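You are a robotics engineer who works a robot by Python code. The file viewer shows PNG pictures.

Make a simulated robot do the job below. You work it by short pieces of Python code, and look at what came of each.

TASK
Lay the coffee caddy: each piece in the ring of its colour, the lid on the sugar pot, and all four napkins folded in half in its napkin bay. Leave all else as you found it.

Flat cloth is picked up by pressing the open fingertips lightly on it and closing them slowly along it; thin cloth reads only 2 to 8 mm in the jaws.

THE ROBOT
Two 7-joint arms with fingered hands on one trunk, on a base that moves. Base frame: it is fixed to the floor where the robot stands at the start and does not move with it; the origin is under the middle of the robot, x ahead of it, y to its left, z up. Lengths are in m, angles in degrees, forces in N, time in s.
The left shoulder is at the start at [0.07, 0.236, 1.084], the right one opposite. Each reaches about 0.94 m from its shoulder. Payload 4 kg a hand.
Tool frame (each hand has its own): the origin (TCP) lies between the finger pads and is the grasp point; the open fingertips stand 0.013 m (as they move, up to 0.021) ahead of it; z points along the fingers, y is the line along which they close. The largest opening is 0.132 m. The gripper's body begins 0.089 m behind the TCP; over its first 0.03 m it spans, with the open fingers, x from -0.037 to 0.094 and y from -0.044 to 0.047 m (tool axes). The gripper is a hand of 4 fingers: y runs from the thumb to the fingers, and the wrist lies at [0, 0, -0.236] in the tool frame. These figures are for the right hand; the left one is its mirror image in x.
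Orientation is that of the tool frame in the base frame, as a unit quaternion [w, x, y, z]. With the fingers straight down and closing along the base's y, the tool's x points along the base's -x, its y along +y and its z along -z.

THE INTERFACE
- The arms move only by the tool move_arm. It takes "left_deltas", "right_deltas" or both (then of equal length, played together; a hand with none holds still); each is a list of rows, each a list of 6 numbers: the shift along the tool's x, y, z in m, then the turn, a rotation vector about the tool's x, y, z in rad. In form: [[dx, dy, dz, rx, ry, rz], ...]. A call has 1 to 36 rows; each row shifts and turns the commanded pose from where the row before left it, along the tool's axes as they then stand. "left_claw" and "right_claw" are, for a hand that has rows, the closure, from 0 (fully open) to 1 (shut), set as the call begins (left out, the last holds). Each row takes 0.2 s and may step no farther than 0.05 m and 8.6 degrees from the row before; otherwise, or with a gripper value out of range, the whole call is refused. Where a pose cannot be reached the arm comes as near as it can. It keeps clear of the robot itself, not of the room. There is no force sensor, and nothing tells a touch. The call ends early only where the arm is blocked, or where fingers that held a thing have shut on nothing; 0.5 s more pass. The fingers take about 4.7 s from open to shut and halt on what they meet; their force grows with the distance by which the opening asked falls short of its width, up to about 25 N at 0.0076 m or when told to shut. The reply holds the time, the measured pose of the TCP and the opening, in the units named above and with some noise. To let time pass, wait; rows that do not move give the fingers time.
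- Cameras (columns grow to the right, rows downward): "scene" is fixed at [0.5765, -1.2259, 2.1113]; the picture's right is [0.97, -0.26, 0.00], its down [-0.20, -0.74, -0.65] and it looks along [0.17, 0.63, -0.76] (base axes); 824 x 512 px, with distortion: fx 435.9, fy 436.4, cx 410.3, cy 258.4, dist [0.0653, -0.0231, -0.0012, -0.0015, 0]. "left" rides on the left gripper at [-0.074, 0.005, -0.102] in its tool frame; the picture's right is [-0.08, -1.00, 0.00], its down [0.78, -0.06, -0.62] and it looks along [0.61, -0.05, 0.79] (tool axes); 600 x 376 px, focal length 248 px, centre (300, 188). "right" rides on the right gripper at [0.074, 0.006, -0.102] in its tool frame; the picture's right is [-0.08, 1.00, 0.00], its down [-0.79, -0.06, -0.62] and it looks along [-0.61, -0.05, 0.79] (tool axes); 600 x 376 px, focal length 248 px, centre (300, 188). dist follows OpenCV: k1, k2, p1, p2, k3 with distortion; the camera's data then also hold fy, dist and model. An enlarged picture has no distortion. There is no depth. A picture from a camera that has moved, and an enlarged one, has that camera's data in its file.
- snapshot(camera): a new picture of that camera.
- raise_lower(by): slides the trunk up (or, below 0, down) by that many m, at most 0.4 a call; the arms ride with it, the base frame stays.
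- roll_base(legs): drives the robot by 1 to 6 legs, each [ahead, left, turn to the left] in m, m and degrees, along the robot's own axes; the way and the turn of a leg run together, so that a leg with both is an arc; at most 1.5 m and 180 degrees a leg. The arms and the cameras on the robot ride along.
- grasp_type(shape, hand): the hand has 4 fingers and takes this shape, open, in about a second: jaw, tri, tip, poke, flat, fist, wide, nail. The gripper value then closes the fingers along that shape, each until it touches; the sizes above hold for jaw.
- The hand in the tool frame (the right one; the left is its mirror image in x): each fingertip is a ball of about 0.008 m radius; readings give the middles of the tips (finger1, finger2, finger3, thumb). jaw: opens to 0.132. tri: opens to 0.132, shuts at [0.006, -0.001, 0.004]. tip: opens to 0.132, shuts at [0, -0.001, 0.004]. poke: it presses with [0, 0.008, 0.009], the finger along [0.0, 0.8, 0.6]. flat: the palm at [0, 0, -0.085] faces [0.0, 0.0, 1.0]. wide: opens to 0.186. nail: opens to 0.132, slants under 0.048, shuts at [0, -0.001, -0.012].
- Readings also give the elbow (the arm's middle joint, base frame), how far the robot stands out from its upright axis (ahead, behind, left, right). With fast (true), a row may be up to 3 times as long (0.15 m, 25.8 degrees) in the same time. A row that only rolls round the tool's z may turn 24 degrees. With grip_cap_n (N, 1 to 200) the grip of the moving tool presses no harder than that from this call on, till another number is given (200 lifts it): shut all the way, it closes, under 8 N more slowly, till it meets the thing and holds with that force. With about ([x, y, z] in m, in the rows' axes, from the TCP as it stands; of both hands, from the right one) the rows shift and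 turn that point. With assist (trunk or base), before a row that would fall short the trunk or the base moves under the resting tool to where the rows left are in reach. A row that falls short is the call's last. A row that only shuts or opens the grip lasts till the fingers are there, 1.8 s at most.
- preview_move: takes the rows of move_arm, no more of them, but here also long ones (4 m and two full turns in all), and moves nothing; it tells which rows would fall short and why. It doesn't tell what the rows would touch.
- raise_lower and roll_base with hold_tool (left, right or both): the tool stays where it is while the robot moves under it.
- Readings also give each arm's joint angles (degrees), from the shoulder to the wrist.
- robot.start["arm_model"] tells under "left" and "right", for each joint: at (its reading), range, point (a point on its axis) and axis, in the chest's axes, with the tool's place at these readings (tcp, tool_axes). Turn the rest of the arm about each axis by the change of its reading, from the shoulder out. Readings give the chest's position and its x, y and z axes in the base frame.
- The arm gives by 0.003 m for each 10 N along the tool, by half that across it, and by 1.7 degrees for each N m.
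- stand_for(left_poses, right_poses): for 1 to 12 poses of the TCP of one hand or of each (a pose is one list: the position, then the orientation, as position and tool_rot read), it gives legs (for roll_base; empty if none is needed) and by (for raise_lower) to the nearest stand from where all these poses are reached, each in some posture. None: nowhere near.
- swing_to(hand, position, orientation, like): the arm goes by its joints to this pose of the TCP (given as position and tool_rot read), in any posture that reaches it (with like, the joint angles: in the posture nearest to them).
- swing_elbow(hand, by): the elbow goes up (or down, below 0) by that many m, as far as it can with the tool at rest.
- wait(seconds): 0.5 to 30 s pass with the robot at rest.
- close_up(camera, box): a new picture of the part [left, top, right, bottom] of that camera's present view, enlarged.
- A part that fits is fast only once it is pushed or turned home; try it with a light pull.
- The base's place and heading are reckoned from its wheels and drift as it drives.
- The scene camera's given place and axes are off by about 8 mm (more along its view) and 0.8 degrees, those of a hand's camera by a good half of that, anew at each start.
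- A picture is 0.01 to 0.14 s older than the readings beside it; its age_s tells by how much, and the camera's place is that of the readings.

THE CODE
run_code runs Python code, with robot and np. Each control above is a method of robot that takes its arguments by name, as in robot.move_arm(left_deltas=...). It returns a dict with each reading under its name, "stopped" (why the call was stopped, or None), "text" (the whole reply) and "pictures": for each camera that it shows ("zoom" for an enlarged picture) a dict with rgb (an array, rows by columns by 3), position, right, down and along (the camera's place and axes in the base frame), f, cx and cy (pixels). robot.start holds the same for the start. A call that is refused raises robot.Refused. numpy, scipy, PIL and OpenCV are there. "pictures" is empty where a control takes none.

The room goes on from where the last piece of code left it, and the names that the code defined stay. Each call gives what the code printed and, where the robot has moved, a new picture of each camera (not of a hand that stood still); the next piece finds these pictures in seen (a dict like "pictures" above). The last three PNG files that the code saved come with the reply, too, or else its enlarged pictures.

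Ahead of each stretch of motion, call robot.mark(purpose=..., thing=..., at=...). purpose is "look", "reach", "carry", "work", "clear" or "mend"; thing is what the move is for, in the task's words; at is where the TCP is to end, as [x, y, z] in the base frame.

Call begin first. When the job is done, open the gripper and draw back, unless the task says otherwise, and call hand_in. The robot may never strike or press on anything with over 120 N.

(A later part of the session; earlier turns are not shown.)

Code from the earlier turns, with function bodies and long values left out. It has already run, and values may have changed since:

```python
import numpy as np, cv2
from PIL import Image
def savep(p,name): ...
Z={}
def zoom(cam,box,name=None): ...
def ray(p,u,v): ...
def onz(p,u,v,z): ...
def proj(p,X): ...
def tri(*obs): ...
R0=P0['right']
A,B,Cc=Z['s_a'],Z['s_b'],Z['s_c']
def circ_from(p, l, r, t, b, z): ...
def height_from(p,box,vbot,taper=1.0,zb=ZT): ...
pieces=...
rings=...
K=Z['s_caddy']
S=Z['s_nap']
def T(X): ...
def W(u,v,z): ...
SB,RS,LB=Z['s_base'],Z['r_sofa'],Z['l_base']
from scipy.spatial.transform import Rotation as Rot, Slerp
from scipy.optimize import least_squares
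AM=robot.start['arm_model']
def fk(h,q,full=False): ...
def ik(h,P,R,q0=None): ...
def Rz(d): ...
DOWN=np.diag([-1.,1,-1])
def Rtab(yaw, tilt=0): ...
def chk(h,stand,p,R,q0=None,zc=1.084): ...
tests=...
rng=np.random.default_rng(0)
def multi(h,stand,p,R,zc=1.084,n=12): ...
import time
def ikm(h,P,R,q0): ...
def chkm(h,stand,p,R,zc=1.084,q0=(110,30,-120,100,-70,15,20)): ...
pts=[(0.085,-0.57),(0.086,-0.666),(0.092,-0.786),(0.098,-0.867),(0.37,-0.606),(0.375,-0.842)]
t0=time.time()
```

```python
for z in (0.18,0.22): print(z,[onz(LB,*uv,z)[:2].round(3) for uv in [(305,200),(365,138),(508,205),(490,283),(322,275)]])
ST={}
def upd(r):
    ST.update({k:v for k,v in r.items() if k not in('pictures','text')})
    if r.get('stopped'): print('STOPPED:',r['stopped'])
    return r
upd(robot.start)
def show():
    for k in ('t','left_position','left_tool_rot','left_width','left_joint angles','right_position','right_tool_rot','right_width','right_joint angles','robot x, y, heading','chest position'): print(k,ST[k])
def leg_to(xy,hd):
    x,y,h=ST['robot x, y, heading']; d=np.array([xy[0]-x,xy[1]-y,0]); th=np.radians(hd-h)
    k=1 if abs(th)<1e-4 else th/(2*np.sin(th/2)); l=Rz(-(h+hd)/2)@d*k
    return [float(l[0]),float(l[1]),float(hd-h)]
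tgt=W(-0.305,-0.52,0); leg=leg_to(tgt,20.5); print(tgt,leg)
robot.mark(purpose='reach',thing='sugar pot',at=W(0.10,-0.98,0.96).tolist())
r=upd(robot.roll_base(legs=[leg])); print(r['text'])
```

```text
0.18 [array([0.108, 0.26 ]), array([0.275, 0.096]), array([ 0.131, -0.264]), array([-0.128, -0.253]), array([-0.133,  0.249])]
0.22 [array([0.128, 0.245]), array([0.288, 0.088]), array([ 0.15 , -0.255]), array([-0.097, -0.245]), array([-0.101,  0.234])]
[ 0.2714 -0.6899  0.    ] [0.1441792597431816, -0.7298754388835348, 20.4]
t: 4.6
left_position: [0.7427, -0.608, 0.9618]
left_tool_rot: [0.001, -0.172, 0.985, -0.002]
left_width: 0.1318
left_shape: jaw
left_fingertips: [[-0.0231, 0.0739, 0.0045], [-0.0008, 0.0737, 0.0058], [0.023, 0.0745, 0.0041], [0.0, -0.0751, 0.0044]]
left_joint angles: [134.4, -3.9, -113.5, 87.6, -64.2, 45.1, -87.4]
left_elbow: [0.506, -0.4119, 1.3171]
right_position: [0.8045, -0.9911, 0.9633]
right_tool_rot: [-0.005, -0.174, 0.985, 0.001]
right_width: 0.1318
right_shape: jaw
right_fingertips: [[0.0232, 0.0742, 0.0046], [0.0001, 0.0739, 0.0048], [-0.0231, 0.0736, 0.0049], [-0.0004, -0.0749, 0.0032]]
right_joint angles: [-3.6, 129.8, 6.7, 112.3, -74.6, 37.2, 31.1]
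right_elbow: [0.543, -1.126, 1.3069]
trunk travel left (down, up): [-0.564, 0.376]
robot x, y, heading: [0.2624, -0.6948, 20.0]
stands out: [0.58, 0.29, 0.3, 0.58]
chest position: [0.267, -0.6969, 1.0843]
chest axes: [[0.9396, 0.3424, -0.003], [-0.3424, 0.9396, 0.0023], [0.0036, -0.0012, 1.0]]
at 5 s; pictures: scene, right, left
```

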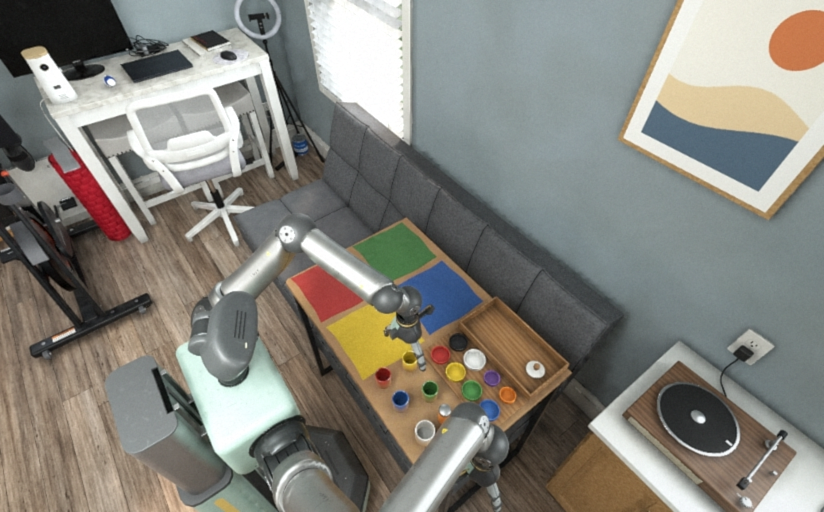

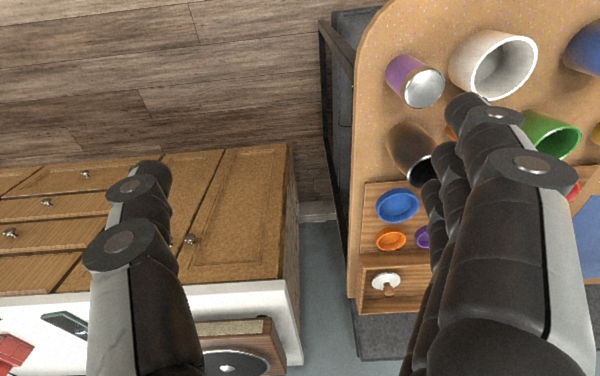

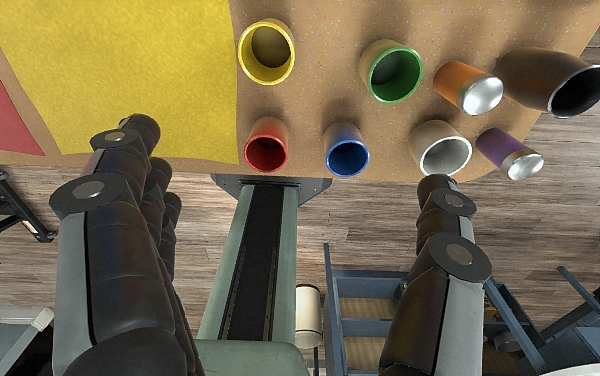

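```python
P1=dict(seen); ST1=dict(ST)
zoom('right',[350,10,600,170],'r1_a')
zoom('right',[340,170,500,320],'r1_b')
zoom('left',[225,0,600,200],'l1_a')
```

```text
at 5 s; pictures: r1_a.png, r1_b.png, l1_a.png
```

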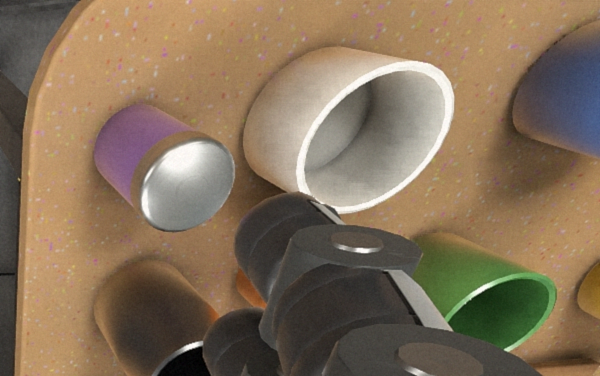

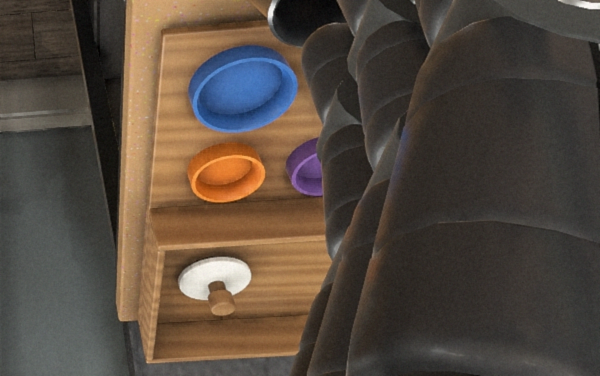

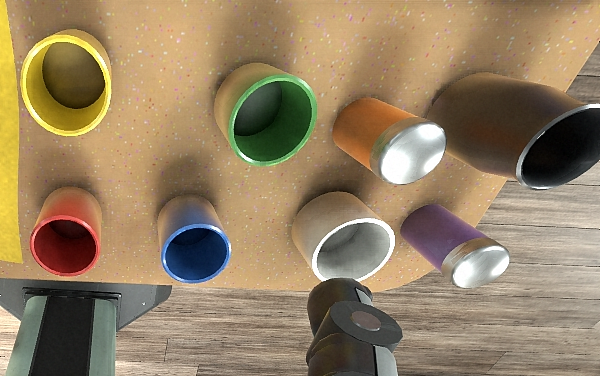

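```python
RA,RB,LA=Z['r1_a'],Z['r1_b'],Z['l1_a']
th_=np.linspace(0,2*np.pi,360)
def circ(c,r): return np.stack([c[0]+r*np.cos(th_),c[1]+r*np.sin(th_),c[2]+0*th_],1)
def bbox(p,c,r):
    uv=proj(p,circ(c,r)); return np.array([uv[:,0].min(),uv[:,0].max(),uv[:,1].min(),uv[:,1].max()])
def circ_multi(obs,z0=0.8):
    p,b=obs[0]; c0=onz(p,(b[0]+b[1])/2,(b[2]+b[3])/2,z0)
    def f(q): return np.concatenate([np.nan_to_num((bbox(p,q[:3],q[3])-np.array(b,float))/p['f']*np.linalg.norm(q[:3]-p['position'])*1000) for p,b in obs])
    s=least_squares(f,[*c0,0.025],x_scale=0.01); return np.r_[T(s.x[:3]),s.x[3]],s.fun.round(1)
print('white RL',*circ_multi([(RA,(297,454,60,213)),(LA,(311,395,217,284))]))
print('purple RL',*circ_multi([(RA,(141,235,139,231)),(LA,(451,510,245,288))]))
lb={'yellow':(21,111,29,136),'red':(30,101,215,277),'blue':(161,231,223,283),'green':(227,318,73,166),'white':(311,395,217,284),'orange':(381,446,122,184),'purple':(451,510,245,288)}
for n,b in lb.items(): print(n,'LS',*circ_multi([(LA,b),(pieces[n][0],pieces[n][1])]))
print('white RS',*circ_multi([(RA,(297,454,60,213)),(B,pieces['white'][1])]))
print('blue ring RS',*circ_multi([(RB,(189,297,55,132)),(Cc,rings['blue'])]))
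print('orange ring RS',*circ_multi([(RB,(188,265,152,202)),(Cc,rings['orange'])]))
print('lid RS',*circ_multi([(RB,(178,251,258,301)),(Cc,(672,765,174,256))]))
print('knob RS',*circ_multi([(RB,(209,236,297,316)),(Cc,(709,741,184,212))]))
print('yellow nap corner',tri((P1['left'],238,164),(S,342,460)),tri((P1['left'],238,164),(R0,241,199)))
print('yellow nap corner2',tri((P1['left'],62,154),(S,248,325)))
```

```text
white RL [ 0.0909 -0.79    0.805   0.0298] [-2.3 -0.8  2.   2.9 -1.8 -3.   3.1  3.1]
purple RL [ 0.0972 -0.873   0.8256  0.0185] [-2.3 -1.4  2.8  4.  -1.8 -2.4  2.4  2.3]
yellow LS [ 0.191  -0.5733  0.8006  0.0268] [-2.6 -2.1  3.4 -0.4  2.4  4.  -0.9  2.6]
red LS [ 0.0845 -0.5724  0.8062  0.026 ] [-0.9 -1.7  1.1  0.1  1.1  1.3 -0.1  1.6]
blue LS [ 0.0854 -0.6697  0.8086  0.0259] [-1.6 -2.1  1.5  0.9  1.9  2.4  0.3  1. ]
green LS [ 0.1805 -0.6983  0.8102  0.0263] [-1.7 -2.9  2.3  2.   3.6  4.7 -1.   0.5]
white LS [ 0.0928 -0.789   0.806   0.0295] [-1.4 -2.7  1.7  1.8  3.1  3.6 -0.7  0.7]
orange LS [ 0.172  -0.782   0.8261  0.0182] [-3.  -1.4  2.4  2.3  5.1  4.6 -0.5 -1.1]
purple LS [ 0.0987 -0.8709  0.8274  0.0185] [-1.7 -1.9  1.7  1.9  3.9  3.8 -0.8 -0.1]
white RS [ 0.091  -0.7857  0.8001  0.0296] [ 0.3 -0.1  0.9  0.2 -0.7 -0.4 -0.2  1.1]
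blue ring RS [ 0.3007 -0.8447  0.765   0.033 ] [ 4.7  2.1 -0.6 -1.6  2.6  3.5  0.7  2.9]
orange ring RS [ 0.3803 -0.8437  0.7666  0.0265] [ 5.5  3.7 -0.6 -1.7  3.7  4.1  1.7  3.6]
lid RS [ 0.5163 -0.8346  0.7653  0.0307] [ 5.4  5.5  0.3 -2.4  4.7  4.2  2.7  4.2]
knob RS [ 0.5155 -0.8345  0.7898  0.0109] [ 5.7  5.7  1.1 -3.4  4.3  5.3  2.9  4.5]
yellow nap corner (array([ 0.5889, -0.5759,  0.7485]), [0.0004, 0.0004]) (array([ 0.5914, -0.5758,  0.7513]), [0.0005, 0.0005])
yellow nap corner2 (array([ 0.4992, -0.3383,  0.7453]), [0.0018, 0.0018])
at 5 s; pictures: none, as the robot has not moved
```

```python
def q2R(q): return Rot.from_quat([q[1],q[2],q[3],q[0]]).as_matrix()
def R2q(R): q=Rot.from_matrix(R).as_quat(); return [float(q[3]),float(q[0]),float(q[1]),float(q[2])]
RT=Rz(20.5)
def pose(h): return np.array(ST[h+'_position'],float),q2R(ST[h+'_tool_rot'])
def WP(u,v,z,yaw,tilt=0): return (W(u,v,z),RT@Rtab(yaw,tilt))
def tpose(h):
    p,R=pose(h); Rt=RT.T@R
    return T(p).round(4), 'yaw %.1f'%np.degrees(np.arctan2(-Rt[1,0],-Rt[0,0])), 'z',Rt[:,2].round(3)
def dense(start,wps,blend):
    P=[start[0]]+[w[0] for w in wps]; Rs=Rot.from_matrix([start[1]]+[w[1] for w in wps])
    L=[max(np.linalg.norm(P[i+1]-P[i]),(Rs[i].inv()*Rs[i+1]).magnitude()*0.3,1e-5) for i in range(len(wps))]
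    s=np.r_[0,np.cumsum(L)]; ss=np.linspace(0,s[-1],600); P=np.array(P)
    X=np.stack([np.interp(ss,s,P[:,k]) for k in range(3)],1)
    for i in range(1,len(P)-1):
        b=min(blend,L[i-1]*0.5,L[i]*0.5)
        if b<=0: continue
        a=P[i]+(P[i-1]-P[i])*b/L[i-1]; c=P[i]+(P[i+1]-P[i])*b/L[i]
        m=(ss>s[i]-b)&(ss<s[i]+b); t=((ss[m]-s[i]+b)/(2*b))[:,None]
        X[m]=(1-t)**2*a+2*t*(1-t)*P[i]+t*t*c
    return ss,X,Slerp(s,Rs)
def timing(Ltot,v,v0,v1,acc=0.012):
    s=[0.]
    while s[-1]<Ltot-1e-9:
        st=min(v,np.sqrt(v0*v0+2*acc*s[-1]),np.sqrt(v1*v1+1.0*acc*max(Ltot-s[-1]-v1,0)))
        s.append(s[-1]+st)
    s=np.array(s); return s[1:]/s[-1]
def to_rows(start,poses):
    p,R=start; rows=[]
    for p2,R2 in poses:
        rows.append([*(R.T@(p2-p)),*Rot.from_matrix(R.T@R2).as_rotvec()]); p,R=p2,R2
    return [[float(x) for x in r] for r in rows]
def sample(d,fr):
    ss,X,sl=d; s=np.clip(fr*ss[-1],0,ss[-1]-1e-12)
    return [(np.array([np.interp(x,ss,X[:,k]) for k in range(3)]),sl(x).as_matrix()) for x in s]
CMD={}
def plan(right=None,left=None,v=0.042,v0=0.012,v1=0.008,blend=0.04,hold=0):
    D={h:dense(pose(h),w,blend) for h,w in (('right',right),('left',left)) if w}
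    fr=timing(max(d[0][-1] for d in D.values()),v,min(v0,v),min(v1,v))
    return {h+'_deltas':to_rows(pose(h),sample(d,fr))+[[0.]*6]*hold for h,d in D.items()}
def claw(w): return float(np.clip(1-w/0.132,0,1))
def go(right=None,left=None,rw=None,lw=None,cap=None,**k):
    a=plan(right,left,**k)
    if rw is not None: a['right_claw']=claw(rw)
    if lw is not None: a['left_claw']=claw(lw)
    if cap: a['grip_cap_n']=cap
    r=upd(robot.move_arm(**a))
    for h,w in (('right',right),('left',left)):
        if w: print(h,'n',len(a[h+'_deltas']),*tpose(h),'err mm',((T(pose(h)[0])-T(w[-1][0]))*1000).round(1),'w',ST[h+'_width'],'q',np.round(ST[h+'_joint angles']).tolist())
    return r
robot.mark(purpose='reach',thing='sugar pot',at=W(0.091,-0.787,0.91).tolist())
upd(robot.raise_lower(by=0.10))
look=WP(0.27,-0.38,0.94,90)
robot.mark(purpose='clear',thing='left hand out of the way of the pieces',at=look[0].tolist())
r=go(left=[look]); PL=r['pictures']; 
print(ST['chest position'],T(ST['chest position']))
q,e,mg=chkm('right',(*T(ST['chest position'])[:2],-0.5),(0.091,-0.787,0.91),Rtab(50),ST['chest position'][2]); print(q,e,mg)
```

```text
left n 16 [ 0.2684 -0.3791  0.9414] yaw 89.7 z [-0.001 -0.003 -1.   ] err mm [-1.6  0.9  1.4] w 0.1318 q [116.0, 23.0, -120.0, 89.0, -71.0, 24.0, -26.0]
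[0.2674, -0.6954, 1.1852] [-0.3107 -0.5238  1.1852]
[ 128.075    51.5623 -130.0541  130.7302  -68.7564   11.7957   22.7229] 1.0519707526518501e-06 13.269844950210967
at 11 s; pictures: scene, right, left
```

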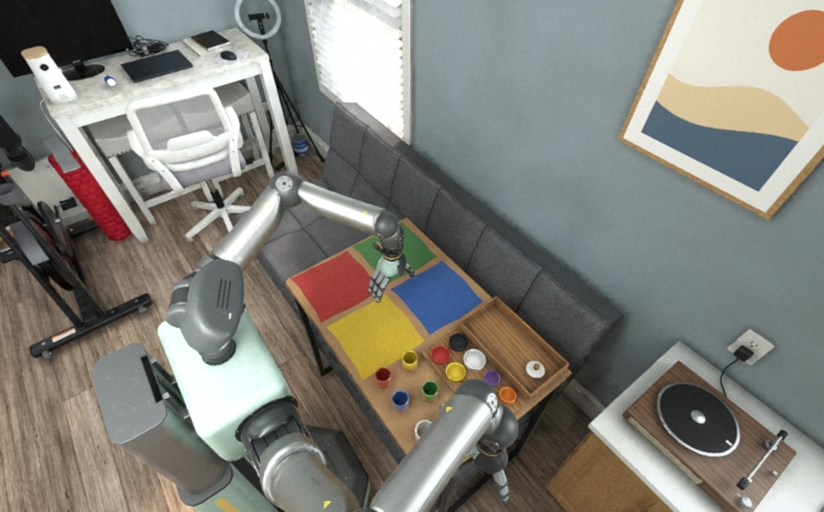

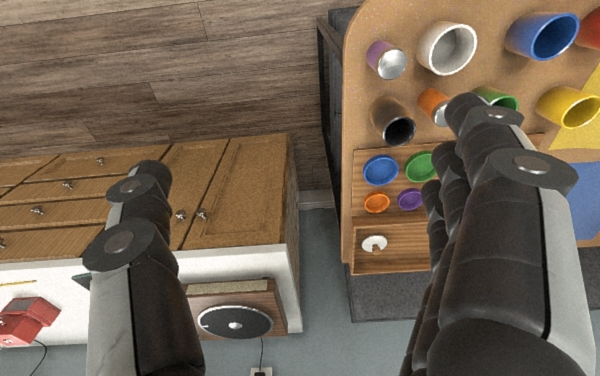

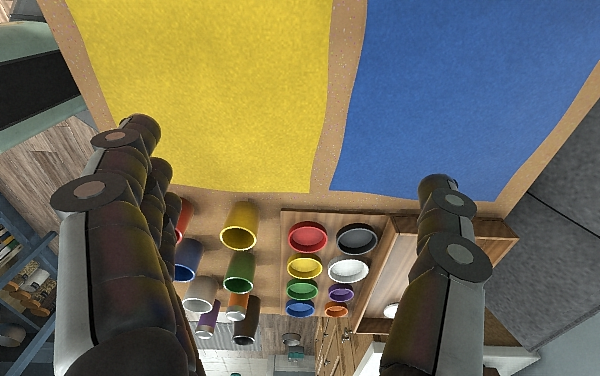

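```python
P2=dict(seen); ST2=dict(ST)
zoom('left',[265,205,405,325],'l2_rings')
zoom('left',[160,190,290,350],'l2_cups')
zoom('right',[345,0,600,280],'r2_a')
q0=np.array(ST['right_joint angles']); Rc=np.array(ST['chest axes']).T; pc=np.array(ST['chest position'])
for a in np.linspace(0,1,9):
    P,R,pts=fk('right',q0+(q-q0)*a,True); print(T(pc+Rc@P).round(3),T(pc+Rc@pts[3]).round(3),(RT.T@Rc@R)[:,2].round(2))
```

```text
[ 0.087 -0.987  1.066] [-0.203 -1.024  1.407] [-0.01 -0.   -1.  ]
[ 0.055 -1.011  1.028] [-0.256 -1.062  1.356] [ 0.06  0.13 -0.99]
[ 0.045 -0.99   0.977] [-0.276 -1.089  1.291] [ 0.09  0.28 -0.95]
[ 0.054 -0.933  0.935] [-0.262 -1.103  1.23 ] [ 0.09  0.41 -0.91]
[ 0.069 -0.861  0.91 ] [-0.22  -1.105  1.188] [ 0.04  0.5  -0.87]
[ 0.078 -0.793  0.901] [-0.163 -1.096  1.175] [-0.02  0.5  -0.87]
[ 0.079 -0.751  0.897] [-0.106 -1.077  1.196] [-0.07  0.41 -0.91]
[ 0.081 -0.748  0.897] [-0.065 -1.05   1.245] [-0.07  0.24 -0.97]
[ 0.09  -0.787  0.908] [-0.051 -1.016  1.315] [-0.  0. -1.]
at 11 s; pictures: l2_rings.png, l2_cups.png, r2_a.png
```

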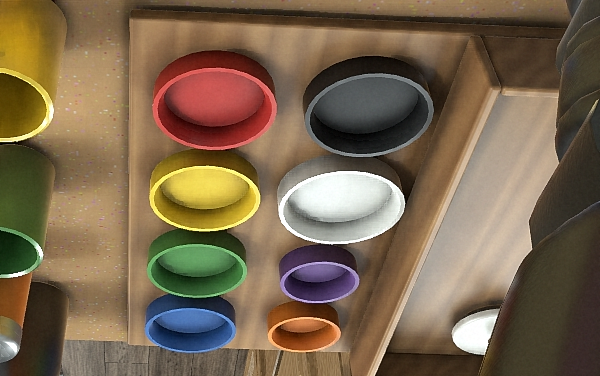

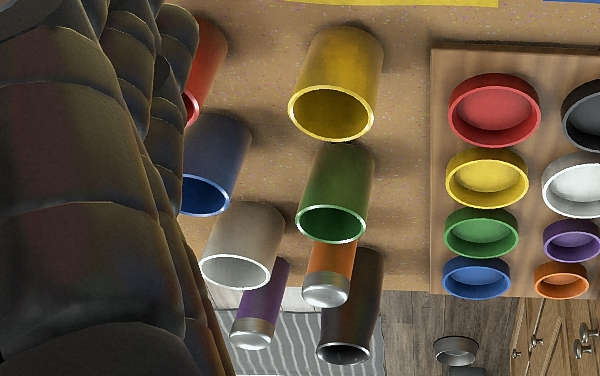

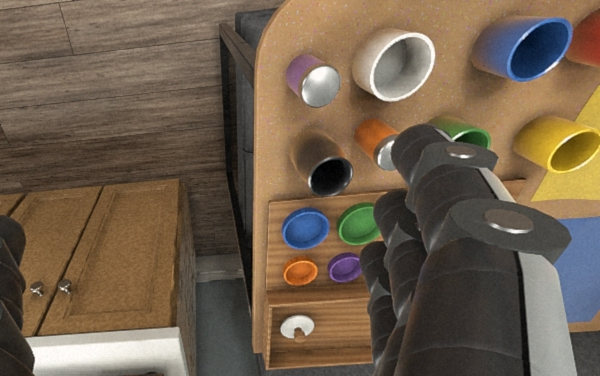

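```python
p,R=WP(0.091,-0.787,0.95,52)
q,e,mg=chkm('right',(*T(ST['chest position'])[:2],-0.5),(0.091,-0.787,0.95),Rtab(52),ST['chest position'][2]); print(q,e,mg)
robot.mark(purpose='reach',thing='white sugar pot',at=p.tolist())
r=upd(robot.swing_to(hand='right',position=p.tolist(),orientation=R2q(R),like=q.tolist())); print(r['text']); print(tpose('right'))
```

```text
[ 135.7546   50.8049 -131.1444  131.1618  -69.6655   18.477    20.9935] 1.1858183726560144e-06 12.838228636346088
t: 16.8
left_position: [0.759, -0.357, 0.9414]
left_tool_rot: [0.002, 0.823, -0.569, 0.001]
left_width: 0.1318
left_shape: jaw
left_fingertips: [[-0.0231, 0.0739, 0.0045], [-0.0008, 0.0737, 0.0058], [0.023, 0.0745, 0.0041], [0.0, -0.0751, 0.0044]]
left_joint angles: [116.4, 23.0, -119.3, 89.1, -71.8, 24.4, -25.6]
left_elbow: [0.4949, -0.2432, 1.3169]
right_position: [0.7363, -0.8011, 0.9498]
right_tool_rot: [-0.001, -0.593, 0.805, 0.003]
right_width: 0.1318
right_shape: jaw
right_fingertips: [[0.0232, 0.0742, 0.0046], [0.0001, 0.0739, 0.0048], [-0.0231, 0.0736, 0.0049], [-0.0004, -0.0749, 0.0032]]
right_joint angles: [133.9, 52.3, -127.3, 131.5, -72.5, 18.5, 20.8]
right_elbow: [0.6684, -1.075, 1.3312]
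trunk travel left (down, up): [-0.664, 0.276]
robot x, y, heading: [0.2624, -0.6948, 20.0]
stands out: [0.67, 0.29, 0.42, 0.58]
chest position: [0.2675, -0.6949, 1.1836]
chest axes: [[0.9395, 0.3424, -0.0036], [-0.3424, 0.9395, 0.0007], [0.0036, 0.0006, 1.0]]
(array([ 0.0915, -0.787 ,  0.9498]), 'yaw 52.3', 'z', array([-0.004,  0.005, -1.   ]))
at 17 s; pictures: scene, right
```

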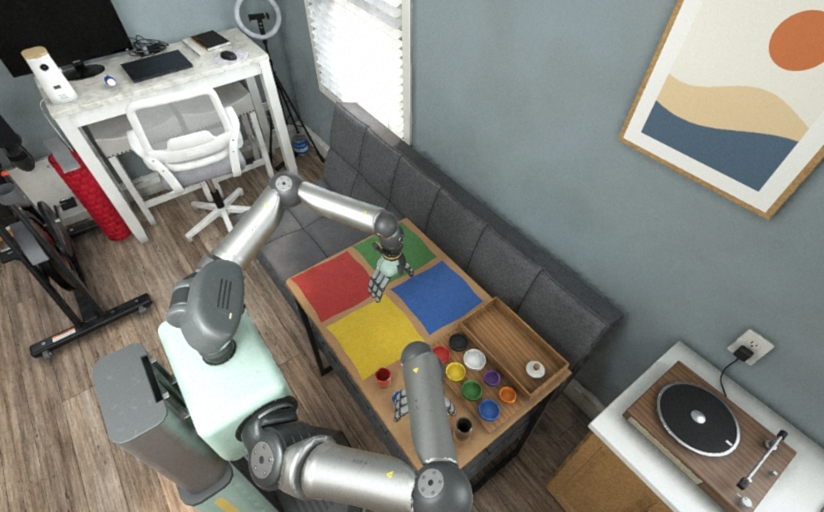

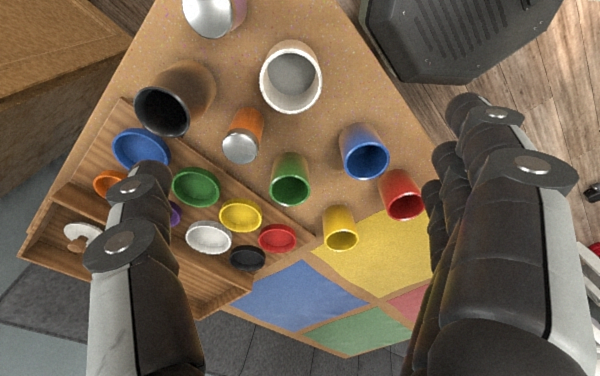

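```python
P3=dict(seen); ST3=dict(ST)
zoom('right',[120,0,440,200],'r3_a'); zoom('right',[130,140,430,290],'r3_b')
from scipy.ndimage import map_coordinates, gaussian_filter
from scipy.optimize import minimize
OBJ={ # u,v,z(top),r,wall
'red':[0.085,-0.571,0.805,0.026,0.003],'yellow':[0.189,-0.573,0.805,0.026,0.003],'green':[0.18,-0.696,0.805,0.026,0.003],'blue':[0.086,-0.668,0.805,0.026,0.003],
'white':[0.091,-0.787,0.803,0.0295,0.003],'black':[0.185,-0.848,0.83,0.023,0.002],
'r_red':[0.289,-0.609,0.773,0.0322,0.0025],'r_yellow':[0.2915,-0.687,0.773,0.0322,0.0025],'r_green':[0.294,-0.766,0.773,0.0322,0.0025],'r_blue':[0.296,-0.844,0.773,0.0322,0.0025],
'r_black':[0.370,-0.606,0.773,0.033,0.0025],'r_white':[0.372,-0.689,0.773,0.0372,0.0025],'r_purple':[0.374,-0.771,0.773,0.0258,0.0025],'r_orange':[0.3755,-0.842,0.773,0.0258,0.0025]}
def grads(p,s=1.0):
    key='_g%g'%s
    if key not in p:
        im=np.sqrt(np.asarray(p['rgb'],float)+8)*16
        p[key]=[(gaussian_filter(im[...,c],s,order=(0,1)),gaussian_filter(im[...,c],s,order=(1,0))) for c in range(3)]
    return p[key]
tt=np.linspace(0,2*np.pi,90,endpoint=False)
def c90(c,r): return np.stack([c[0]+r*np.cos(tt),c[1]+r*np.sin(tt),c[2]+0*tt],1)
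def escore(p,uv,s=1.0,n=None):
    if n is None:
        d=np.roll(uv,-1,-2)-np.roll(uv,1,-2); n=np.stack([d[...,1],-d[...,0]],-1); n/=np.linalg.norm(n,axis=-1,keepdims=True)
    co=[uv[...,1]-0.5,uv[...,0]-0.5]; e=0
    for gx,gy in grads(p,s): e=e+(map_coordinates(gx,co,order=1)*n[...,0]+map_coordinates(gy,co,order=1)*n[...,1])**2
    return np.mean(e**0.25,-1)
def fit_rim(p,c,r,w,rng_=0.009):
    c=np.array(c,float); d=c-p['position']; dist=np.linalg.norm(d); d/=dist
    e1=np.cross(d,[0,0,1.]); e1/=np.linalg.norm(e1); e2=np.cross(d,e1)
    def curves(x):
        cc=c+x[0]*e1+x[1]*e2; return np.array([proj(p,c90(cc,r*x[2])),proj(p,c90(cc,(r-w)*x[2]))])
    c0=curves([0,0,1]); j1=(curves([1e-3,0,1])-c0)/1e-3; j2=(curves([0,1e-3,1])-c0)/1e-3; j3=(curves([0,0,1.01])-c0)/0.01
    g=np.arange(-rng_,rng_+1e-9,0.0006); G=np.array([(a,b,s) for a in g for b in g for s in (-0.03,0,0.03)])
    uv=c0+G[:,0,None,None,None]*j1+G[:,1,None,None,None]*j2+G[:,2,None,None,None]*j3
    sc=escore(p,uv[:,:,::2],1.2).mean(1); x=G[sc.argmax()]+[0,0,1]
    sca=np.array([1e-3,1e-3,0.02])
    res=minimize(lambda y:-escore(p,curves(x+y*sca)).mean(),[0,0,0],method='Nelder-Mead',options=dict(initial_simplex=np.vstack([np.zeros(3),np.eye(3)*0.4]),xatol=0.02,fatol=1e-4))
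    x=x+res.x*sca; cc=c+x[0]*e1+x[1]*e2
    return dict(c=cc,r=r*x[2],uv=proj(p,cc),ang=r*x[2]/np.linalg.norm(cc-p['position']),score=-res.fun,curves=curves(x))
def draw(p,curves,col=(255,0,255),im=None):
    im=np.ascontiguousarray(np.asarray(p['rgb']).astype(np.uint8)).copy() if im is None else im
    for c in curves:
        for x,y in np.atleast_2d(c):
            if abs(x)<1e4 and abs(y)<1e4: cv2.circle(im,(int(round((x-.5)*8)),int(round((y-.5)*8))),4,col,-1,cv2.LINE_AA,3)
    return im
RIMS={}
def fit_all(name,names,rng_=0.009):
    p=Z[name]; cs=[]
    for n in names:
        o=OBJ[n]; f=fit_rim(p,W(*o[:3]),o[3],o[4],rng_); RIMS[name,n]=f; cs+=[f['curves'][0][::2]]
        print(name,n,T(onz(p,*f['uv'],o[2]))[:2],'r %.4f sc %.1f'%(f['r'],f['score']))
    return draw(p,cs)
def sheet(ims,fn,cols=2):
    h=max(i.shape[0] for i in ims); w=max(i.shape[1] for i in ims); rows=(len(ims)+cols-1)//cols
    o=np.zeros((h*rows,w*min(cols,len(ims)),3),np.uint8)
    for k,i in enumerate(ims): o[k//cols*h:k//cols*h+i.shape[0],k%cols*w:k%cols*w+i.shape[1]]=i
    Image.fromarray(o).save(fn)
RN=[k for k in OBJ if k.startswith('r_')]
ims=[fit_all('r3_a',['white','black','blue']),fit_all('r3_b',['green','yellow','red','blue','r_green','r_yellow','r_red','r_white','r_black']),fit_all('l2_rings',RN),fit_all('l2_cups',['yellow','green','white','black']),fit_all('l1_a',['red','yellow','green','blue','white']),fit_all('r2_a',['white','black','blue','yellow','r_blue','r_orange','r_purple'])]
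sheet(ims,'o1.png')
ims=[fit_all('r1_a',['white']),fit_all('r1_b',['r_blue','r_orange']),fit_all('s_a',['red','yellow','green','blue']),fit_all('s_b',['white','black']),fit_all('s_c',RN),fit_all('r_cups',['red','yellow','green','r_yellow','r_white','r_black','r_purple','r_orange'])]
sheet(ims,'o2.png')
```

```text
r3_a white [ 0.0939 -0.7968] r 0.0300 sc 5.8
r3_a black [ 0.1934 -0.8601] r 0.0218 sc 3.7
r3_a blue [ 0.0883 -0.6734] r 0.0264 sc 5.4
r3_b green [ 0.1854 -0.7026] r 0.0264 sc 5.4
r3_b yellow [ 0.1946 -0.5782] r 0.0260 sc 5.0
r3_b red [ 0.0881 -0.5755] r 0.0260 sc 5.1
r3_b blue [ 0.0883 -0.6734] r 0.0265 sc 5.4
r3_b r_green [ 0.3019 -0.7745] r 0.0329 sc 3.4
r3_b r_yellow [ 0.3008 -0.6964] r 0.0329 sc 5.1
r3_b r_red [ 0.298 -0.617] r 0.0327 sc 3.8
r3_b r_white [ 0.3823 -0.6986] r 0.0381 sc 5.5
r3_b r_black [ 0.3628 -0.6275] r 0.0316 sc 3.6
l2_rings r_red [ 0.2983 -0.611 ] r 0.0316 sc 3.3
l2_rings r_yellow [ 0.2996 -0.6887] r 0.0313 sc 3.5
l2_rings r_green [ 0.3004 -0.7676] r 0.0304 sc 3.8
l2_rings r_blue [ 0.3022 -0.8455] r 0.0310 sc 3.7
l2_rings r_black [ 0.3763 -0.6093] r 0.0319 sc 3.4
l2_rings r_white [ 0.3802 -0.6958] r 0.0374 sc 3.3
l2_rings r_purple [ 0.38   -0.7739] r 0.0253 sc 3.9
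l2_rings r_orange [ 0.3812 -0.8456] r 0.0245 sc 4.1
l2_cups yellow [ 0.1924 -0.5934] r 0.0254 sc 6.9
l2_cups green [ 0.1819 -0.7211] r 0.0255 sc 7.3
l2_cups white [ 0.0935 -0.8059] r 0.0293 sc 6.0
l2_cups black [ 0.1889 -0.8569] r 0.0226 sc 3.4
l1_a red [ 0.0845 -0.5731] r 0.0263 sc 5.9
l1_a yellow [ 0.1915 -0.5757] r 0.0264 sc 5.9
l1_a green [ 0.1807 -0.7021] r 0.0263 sc 5.5
l1_a blue [ 0.0841 -0.6725] r 0.0262 sc 6.4
l1_a white [ 0.092 -0.793] r 0.0295 sc 5.6
r2_a white [ 0.0882 -0.7893] r 0.0294 sc 5.6
r2_a black [ 0.1845 -0.85  ] r 0.0224 sc 5.4
r2_a blue [ 0.0838 -0.6665] r 0.0258 sc 5.7
r2_a yellow [ 0.1889 -0.5742] r 0.0256 sc 4.5
r2_a r_blue [ 0.2919 -0.8492] r 0.0333 sc 4.6
r2_a r_orange [ 0.3726 -0.8485] r 0.0271 sc 4.6
r2_a r_purple [ 0.3718 -0.7799] r 0.0278 sc 4.2
r1_a white [ 0.0902 -0.788 ] r 0.0294 sc 4.7
r1_b r_blue [ 0.2961 -0.8493] r 0.0325 sc 4.3
r1_b r_orange [ 0.3762 -0.8489] r 0.0258 sc 4.7
s_a red [ 0.0839 -0.5706] r 0.0255 sc 5.2
s_a yellow [ 0.1877 -0.5726] r 0.0254 sc 5.4
s_a green [ 0.1786 -0.6945] r 0.0255 sc 5.2
s_a blue [ 0.0849 -0.6667] r 0.0255 sc 5.4
s_b white [ 0.0908 -0.7866] r 0.0290 sc 5.0
s_b black [ 0.1848 -0.8477] r 0.0231 sc 4.9
s_c r_red [ 0.2899 -0.6083] r 0.0320 sc 4.2
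s_c r_yellow [ 0.292  -0.6867] r 0.0321 sc 5.3
s_c r_green [ 0.294  -0.7653] r 0.0321 sc 4.6
s_c r_blue [ 0.2961 -0.8438] r 0.0321 sc 4.6
s_c r_black [ 0.3703 -0.6064] r 0.0330 sc 3.7
s_c r_white [ 0.3727 -0.6887] r 0.0367 sc 5.1
s_c r_purple [ 0.3747 -0.7714] r 0.0255 sc 4.6
s_c r_orange [ 0.3767 -0.8418] r 0.0256 sc 4.9
r_cups red [ 0.0934 -0.5772] r 0.0252 sc 5.4
r_cups yellow [ 0.1973 -0.5796] r 0.0253 sc 5.8
r_cups green [ 0.186  -0.7034] r 0.0252 sc 5.4
r_cups r_yellow [ 0.2944 -0.6881] r 0.0314 sc 5.1
r_cups r_white [ 0.3724 -0.6928] r 0.0381 sc 6.3
r_cups r_black [ 0.3499 -0.5972] r 0.0305 sc 4.5
r_cups r_purple [ 0.3739 -0.7739] r 0.0266 sc 5.2
r_cups r_orange [ 0.375  -0.8426] r 0.0251 sc 6.1
at 17 s; pictures: r3_b.png, o1.png, o2.png
```

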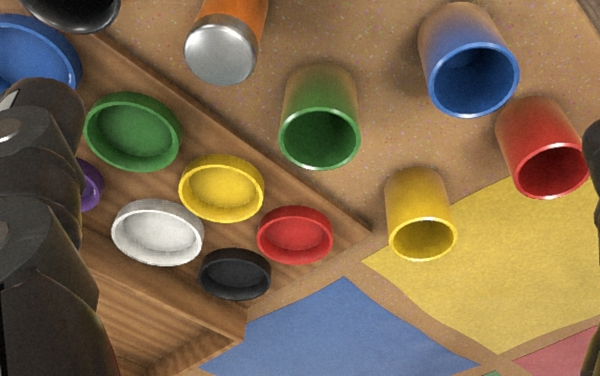

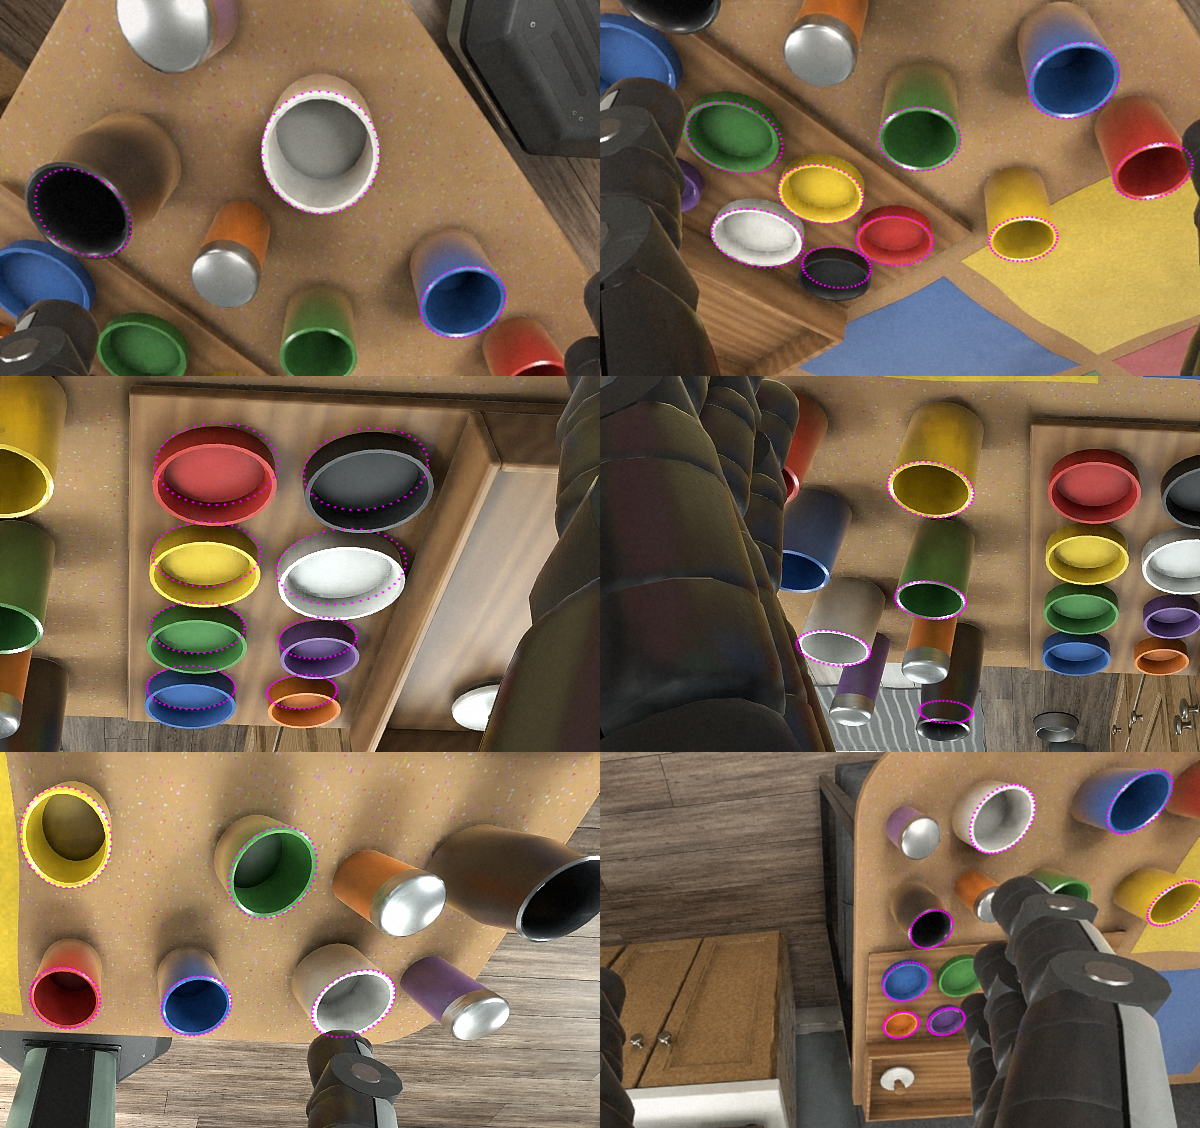

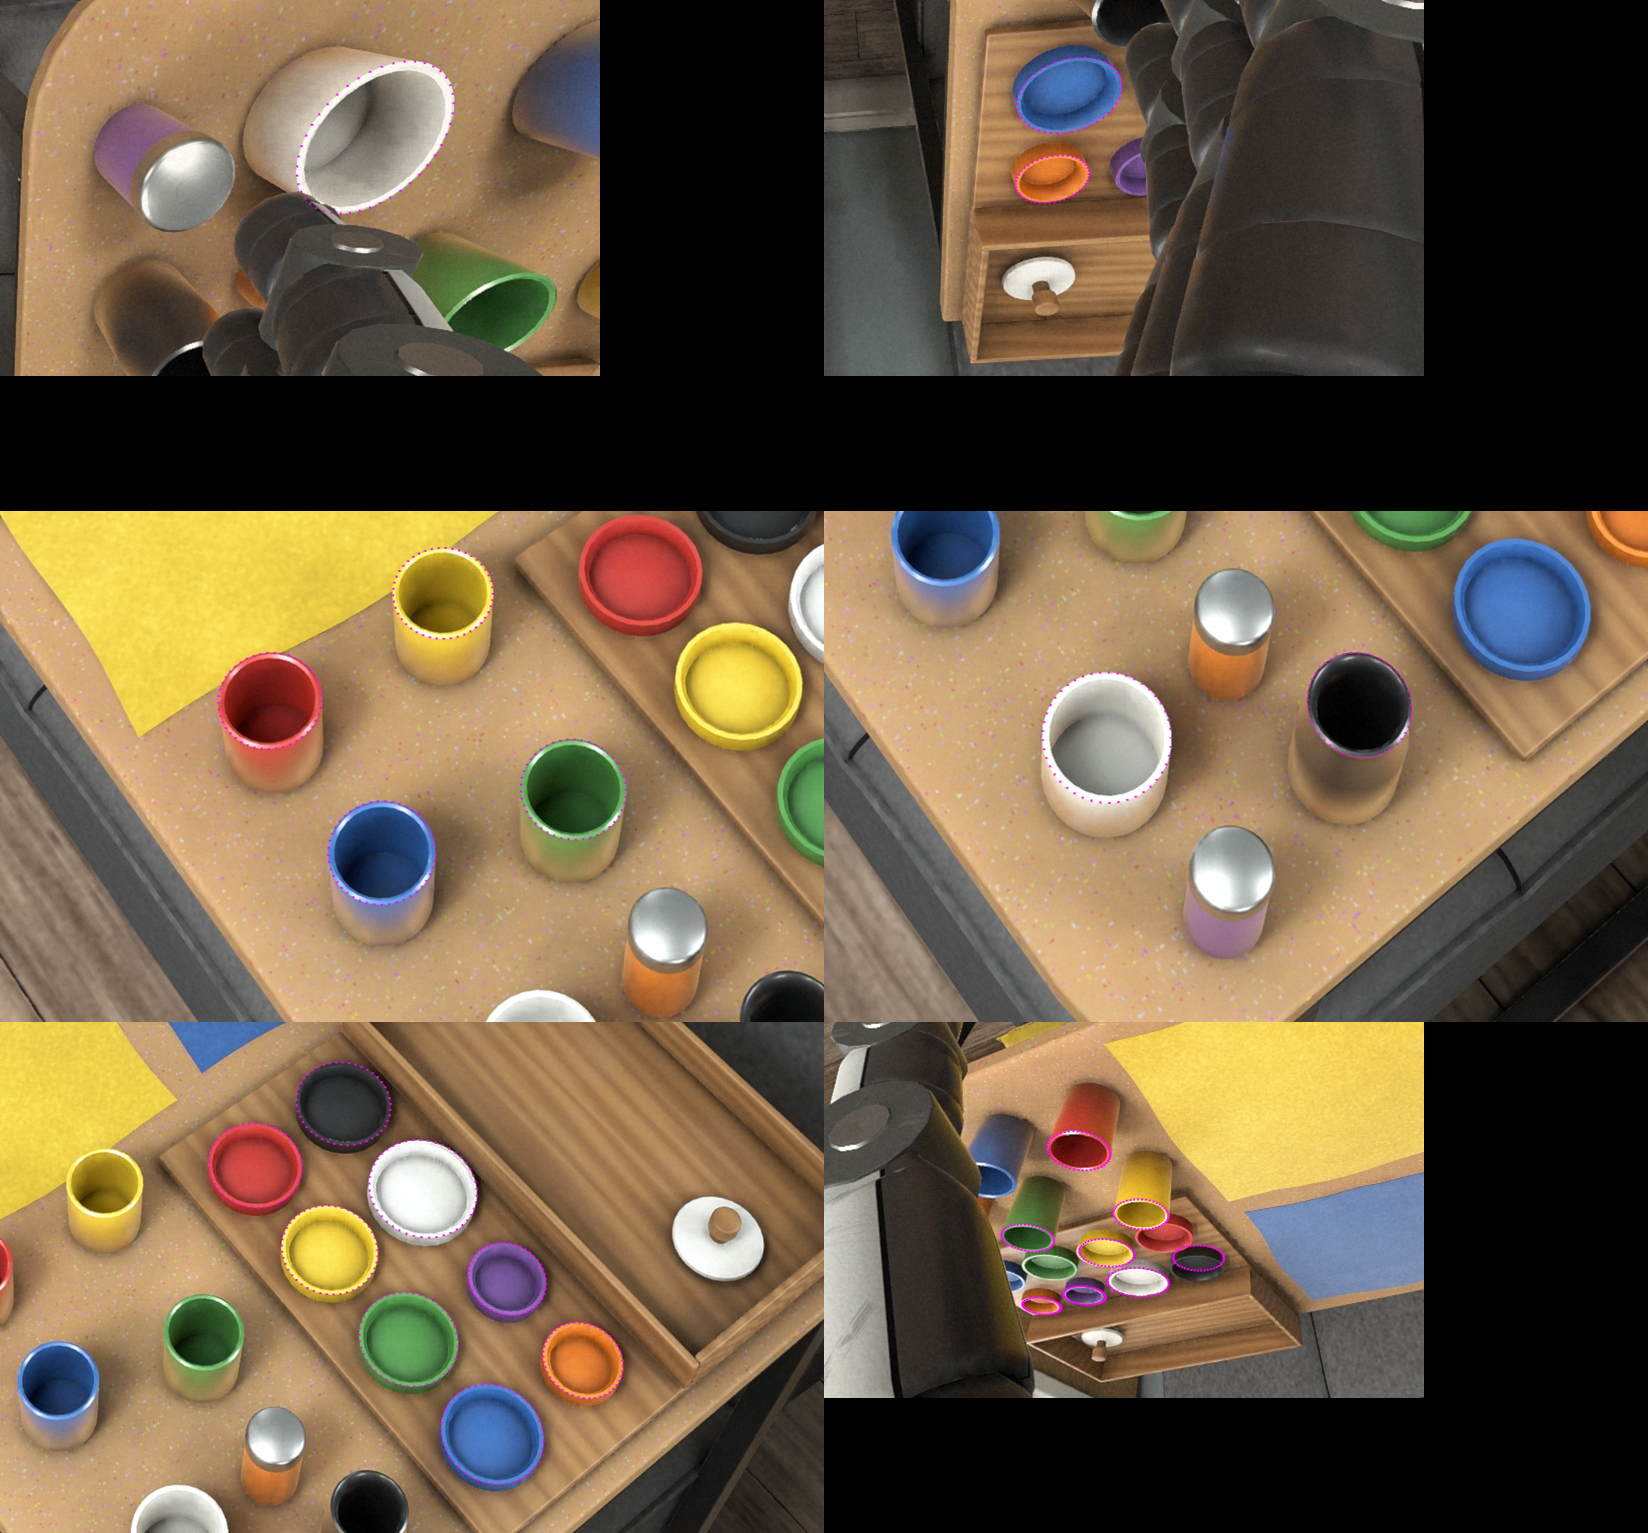

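```python
p=Z['l2_rings']; cs=[]
for n,uv in dict(r_red=(214,110),r_black=(369,114),r_yellow=(204,198),r_white=(341,207),r_green=(196,272),r_purple=(319,282),r_blue=(190,330),r_orange=(303,333)).items():
    o=OBJ[n]; f=fit_rim(p,onz(p,*uv,0.779),o[3],o[4],0.003); RIMS['l2_rings',n]=f; cs.append(f['curves'][0][::2])
ims=[draw(p,cs)]
for k in [('r3_a','black'),('r3_b','r_black'),('l2_cups','black'),('r_cups','r_black'),('r2_a','r_purple'),('r3_b','blue')]: RIMS.pop(k,None)
VIEW={'s_a':('scene',0),'s_b':('scene',0),'s_c':('scene',0),'r_cups':('right',0),'r1_a':('right',1),'r1_b':('right',1),'l1_a':('left',1),'r2_a':('right',2),'l2_rings':('left',2),'l2_cups':('left',2),'r3_a':('right',3),'r3_b':('right',3)}
GRP=lambda n: 'cup' if n in('red','yellow','green','blue') else ('ring' if n.startswith('r_') else n)
RG=lambda n: 'cup' if n in('red','yellow','green','blue') else ('cring' if n in('r_red','r_yellow','r_green','r_blue') else ('sring' if n in('r_purple','r_orange') else n))
def camR(p): 
    M=np.array([p['right'],p['down'],p['along']]).T; u,_,vt=np.linalg.svd(M); return u@vt
def corr(p,mount,pb=None):
    R=camR(p); pos=np.array(p['position'])+R@mount[:3]; R=R@Rot.from_rotvec(mount[3:]).as_matrix()
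    if pb is not None: pos=pos+pb[:3]; R=Rot.from_rotvec(pb[3:]).as_matrix()@R
    q=dict(p); q.update(position=pos,right=R[:,0],down=R[:,1],along=R[:,2]); return q
def bundle():
    names=sorted({n for _,n in RIMS}); idx={}; x0=[]; sg=[]
    def add(k,v,s):
        if k not in idx: idx[k]=slice(len(x0),len(x0)+len(v)); x0.extend(v); sg.extend(s)
    add('scene',[0]*6,[.006,.006,.01]+[.01]*3)
    for c in('left','right'): add(c,[0]*6,[.003]*3+[.006]*3)
    for (v,n) in RIMS:
        c,i=VIEW[v]
        if c!='scene': add((c,i),[0]*6,[.006,.006,.002,.003,.003,.008] if i==0 else [.0018]*3+[.003]*3)
        add(('xy',n),list(W(*OBJ[n][:3])[:2]),[1,1]); add(('z',GRP(n)),[OBJ[n][2]],[1]); add(('r',RG(n)),[OBJ[n][3]],[1])
    x0=np.array(x0,float); sg=np.array(sg)
    def f(x):
        cams={v:corr(Z[v],x[idx[c]],x[idx[c,i]] if c!='scene' else None) for v,(c,i) in VIEW.items() if c=='scene' or (c,i) in idx}
        out=[]
        for (v,n),m in RIMS.items():
            X=np.r_[x[idx['xy',n]],x[idx['z',GRP(n)]]]; p=cams[v]; d=np.linalg.norm(X-p['position'])
            out+=list((proj(p,X)-m['uv'])/p['f']*d/0.0004)+[(m['ang']*d-x[idx['r',RG(n)]][0])/0.0004]
        return np.r_[out,(x-x0)/sg]
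    s=least_squares(f,x0,x_scale=np.minimum(sg,0.005),loss='soft_l1',f_scale=2,max_nfev=40)
    cov=np.linalg.inv(s.jac.T@s.jac); sd=np.sqrt(np.diag(cov))
    return {k:s.x[v] for k,v in idx.items()},{k:sd[v] for k,v in idx.items()},s.fun[:3*len(RIMS)].reshape(-1,3)
BA,SD,res=bundle()
for k,v in BA.items():
    if k[0]=='xy': print(k,T([*v,0])[:2],SD[k])
    else: print(k,v,SD[k])
print('rms mm',np.sqrt((res**2).mean(0))*0.4)
for k,r_ in zip(RIMS,res):
    if abs(r_).max()>2.5: print(k,r_*0.4)
sheet(ims,'o1.png')
```

```text
scene [0.0022 0.001  0.001  0.0027 0.0061 0.0071] [0.0043 0.0045 0.0052 0.0031 0.0032 0.0034]
left [ 0.0023  0.     -0.0003  0.0034 -0.0067 -0.001 ] [0.0018 0.0021 0.0021 0.0031 0.0034 0.0033]
right [ 0.0006  0.0035  0.0026 -0.0114  0.0047  0.002 ] [0.0018 0.0021 0.0022 0.0026 0.0029 0.0031]
('right', 3) [ 0.      0.0017 -0.0009 -0.0012  0.0037 -0.005 ] [0.0014 0.0015 0.0012 0.0025 0.0026 0.0024]
('xy', 'white') [ 0.0961 -0.7898] [0.0016 0.0016]
('z', 'white') [0.809] [0.0028]
('r', 'white') [0.029] [0.0002]
('xy', 'blue') [ 0.0906 -0.6715] [0.0015 0.0014]
('z', 'cup') [0.8149] [0.0028]
('r', 'cup') [0.0253] [0.0001]
('xy', 'green') [ 0.1836 -0.7003] [0.0016 0.0015]
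('xy', 'yellow') [ 0.1942 -0.5788] [0.0016 0.0015]
('xy', 'red') [ 0.0909 -0.5758] [0.0015 0.0015]
('xy', 'r_green') [ 0.2981 -0.77  ] [0.002  0.0017]
('z', 'ring') [0.7811] [0.0029]
('r', 'cring') [0.0321] [0.0002]
('xy', 'r_yellow') [ 0.2973 -0.6922] [0.0019 0.0016]
('xy', 'r_red') [ 0.2959 -0.6145] [0.0018 0.0016]
('xy', 'r_white') [ 0.3774 -0.6953] [0.0021 0.0018]
('r', 'r_white') [0.0375] [0.0003]
('left', 2) [-0.0005 -0.     -0.0003  0.0005  0.0024 -0.001 ] [0.0016 0.0017 0.0014 0.0026 0.0029 0.0023]
('xy', 'r_blue') [ 0.2997 -0.8485] [0.0021 0.0018]
('xy', 'r_black') [ 0.3757 -0.6133] [0.0021 0.0018]
('r', 'r_black') [0.0329] [0.0003]
('xy', 'r_purple') [ 0.3783 -0.7776] [0.0022 0.0018]
('r', 'sring') [0.0256] [0.0002]
('xy', 'r_orange') [ 0.3799 -0.8472] [0.0023 0.0019]
('left', 1) [ 0.0004 -0.0012  0.0004 -0.0007  0.0003  0.0003] [0.0016 0.0017 0.0014 0.0028 0.0028 0.0023]
('right', 2) [-0.     -0.0003  0.0012 -0.0006 -0.0018  0.0014] [0.0013 0.0013 0.0013 0.0023 0.0022 0.0022]
('xy', 'black') [ 0.1865 -0.8534] [0.0019 0.002 ]
('z', 'black') [0.8457] [0.0038]
('r', 'black') [0.0222] [0.0004]
('right', 1) [ 0.0003  0.0004 -0.0006  0.0004 -0.0011  0.003 ] [0.0013 0.0013 0.0013 0.0028 0.0024 0.0025]
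('right', 0) [-0.0038 -0.0041  0.0004 -0.0005 -0.0017  0.0003] [0.0025 0.0026 0.0015 0.0025 0.0022 0.0028]
rms mm [0.4039 0.2361 0.3732]
('r3_b', 'r_green') [-1.0719 -0.4465  0.1457]
('r2_a', 'r_orange') [-0.0385 -0.1489  1.1935]
('r_cups', 'r_yellow') [-1.3277  0.6095 -0.5343]
('r_cups', 'r_white') [1.5763 0.0831 0.7939]
('r_cups', 'r_purple') [ 0.0733 -0.1849  1.0989]
at 17 s; pictures: o1.png
```

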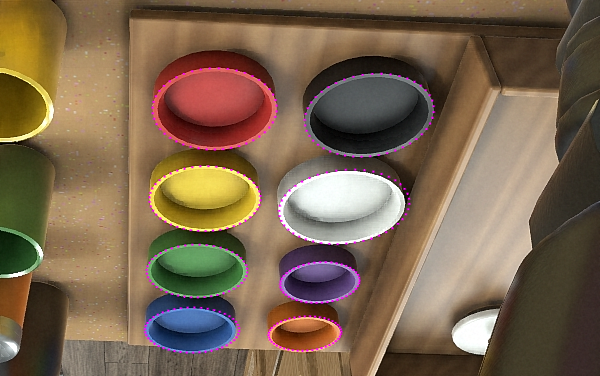

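```python
def CV(v):
    c,i=VIEW[v]; return corr(Z[v],BA[c],BA.get((c,i)))
def CC(p,c): return corr(p,BA[c])
def setobj():
    for n in OBJ:
        if ('xy',n) in BA: OBJ[n][:4]=[*T([*BA['xy',n],0])[:2],BA['z',GRP(n)][0],BA['r',RG(n)][0]]
setobj()
def ball(p,X,r):
    d=X-p['position']; D=np.linalg.norm(d); d=d/D; e1=np.cross(d,p['right']); e1/=np.linalg.norm(e1); e2=np.cross(d,e1)
    rr=r/np.sqrt(1-(r/D)**2); return proj(p,X+rr*(np.outer(np.cos(tt),e1)+np.outer(np.sin(tt),e2)))
def tips(h):
    p,R=pose(h); return p+np.array(ST[h+'_fingertips'])@R.T
ims=[]
for box in ([100,140,200,215],[410,80,530,210]):
    p=zoom('right',box); im=draw(p,[ball(p,X,0.008)[::2] for X in tips('right')],(0,255,0)); pc_=CC(p,'right'); ims.append(draw(pc_,[ball(pc_,X,0.008)[::2] for X in tips('right')],im=im))
for v in ('r3_a','l2_cups','l2_rings','l1_a'):
    p=CV(v); cs=[]
    for n in ('red','yellow','green','blue','white'):
        o=OBJ[n]; cs.append(proj(p,c90(W(o[0],o[1],0.758),o[3]))[::2])
    for n in RN:
        o=OBJ[n]; cs.append(proj(p,c90(W(o[0],o[1],0.768),o[3]))[::2])
    ims.append(draw(p,cs))
sheet(ims,'o1.png')
Sn=CC(S,'scene'); 
print(T(tri((corr(P1['left'],BA['left'],BA['left',1]),238,164),(Sn,342,460))[0]))
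l2=corr(P2['left'],BA['left'],BA['left',2])
for a,b in [((310,192),(499,359)),((329,190),(513,345)),((497,202),(650,259))]:
    X,e=tri((l2,*a),(Sn,*b)); print(T(X),e)
Kc=CC(K,'scene')
X,e=tri((CV('l2_rings'),130,21),(Kc,161,214)); print('tray corner top',T(X),e)
X,e=tri((CV('l2_rings'),497,92),(Kc,296,111)); print('bay corner top',T(X),e)
for n in('orange','purple'):
    print(n,*circ_multi([(CV('l1_a'),lb[n]),(CV('s_b'),pieces[n][1])]))
print('purple',*circ_multi([(CV('r1_a'),(141,235,139,231)),(CV('l1_a'),lb['purple']),(CV('s_b'),pieces['purple'][1])]))
print('lid',*circ_multi([(CV('r1_b'),(178,251,258,301)),(CV('s_c'),(672,765,174,256))]))
print('knob',*circ_multi([(CV('r1_b'),(209,236,297,316)),(CV('s_c'),(709,741,184,212))]))
```

```text
[ 0.04   -0.5287  0.7586]
[ 0.2917 -0.5311  0.7602] [0.0004, 0.0004]
[ 0.3196 -0.5252  0.7607] [0.0004, 0.0004]
[ 0.5713 -0.5285  0.7614] [0.0015, 0.0015]
tray corner top [ 0.2511 -0.5662  0.7691] [0.0008, 0.0008]
bay corner top [ 0.4223 -0.5675  0.8013] [0.0002, 0.0002]
orange [ 0.1746 -0.7828  0.8281  0.018 ] [-1.1  0.6  0.1  0.3  1.  -0.1  0.6 -0.6]
purple [ 0.1015 -0.8708  0.8282  0.0182] [ 0.1  0.  -0.2  0.1  0.2 -0.4 -0.1  0.1]
purple [ 0.1015 -0.8709  0.8281  0.0181] [-0.2  0.3 -0.3  0.6  0.3 -0.3 -0.1 -0.   0.4 -0.5  0.2  0.1]
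lid [ 0.5158 -0.8379  0.7775  0.0305] [ 0.1  0.7  1.4 -1.6  0.5  0.1 -0.5  1. ]
knob [ 0.5153 -0.8377  0.8013  0.0109] [ 0.6  0.8  2.2 -2.5  0.1  1.  -0.3  1.2]
at 17 s; pictures: o1.png
```

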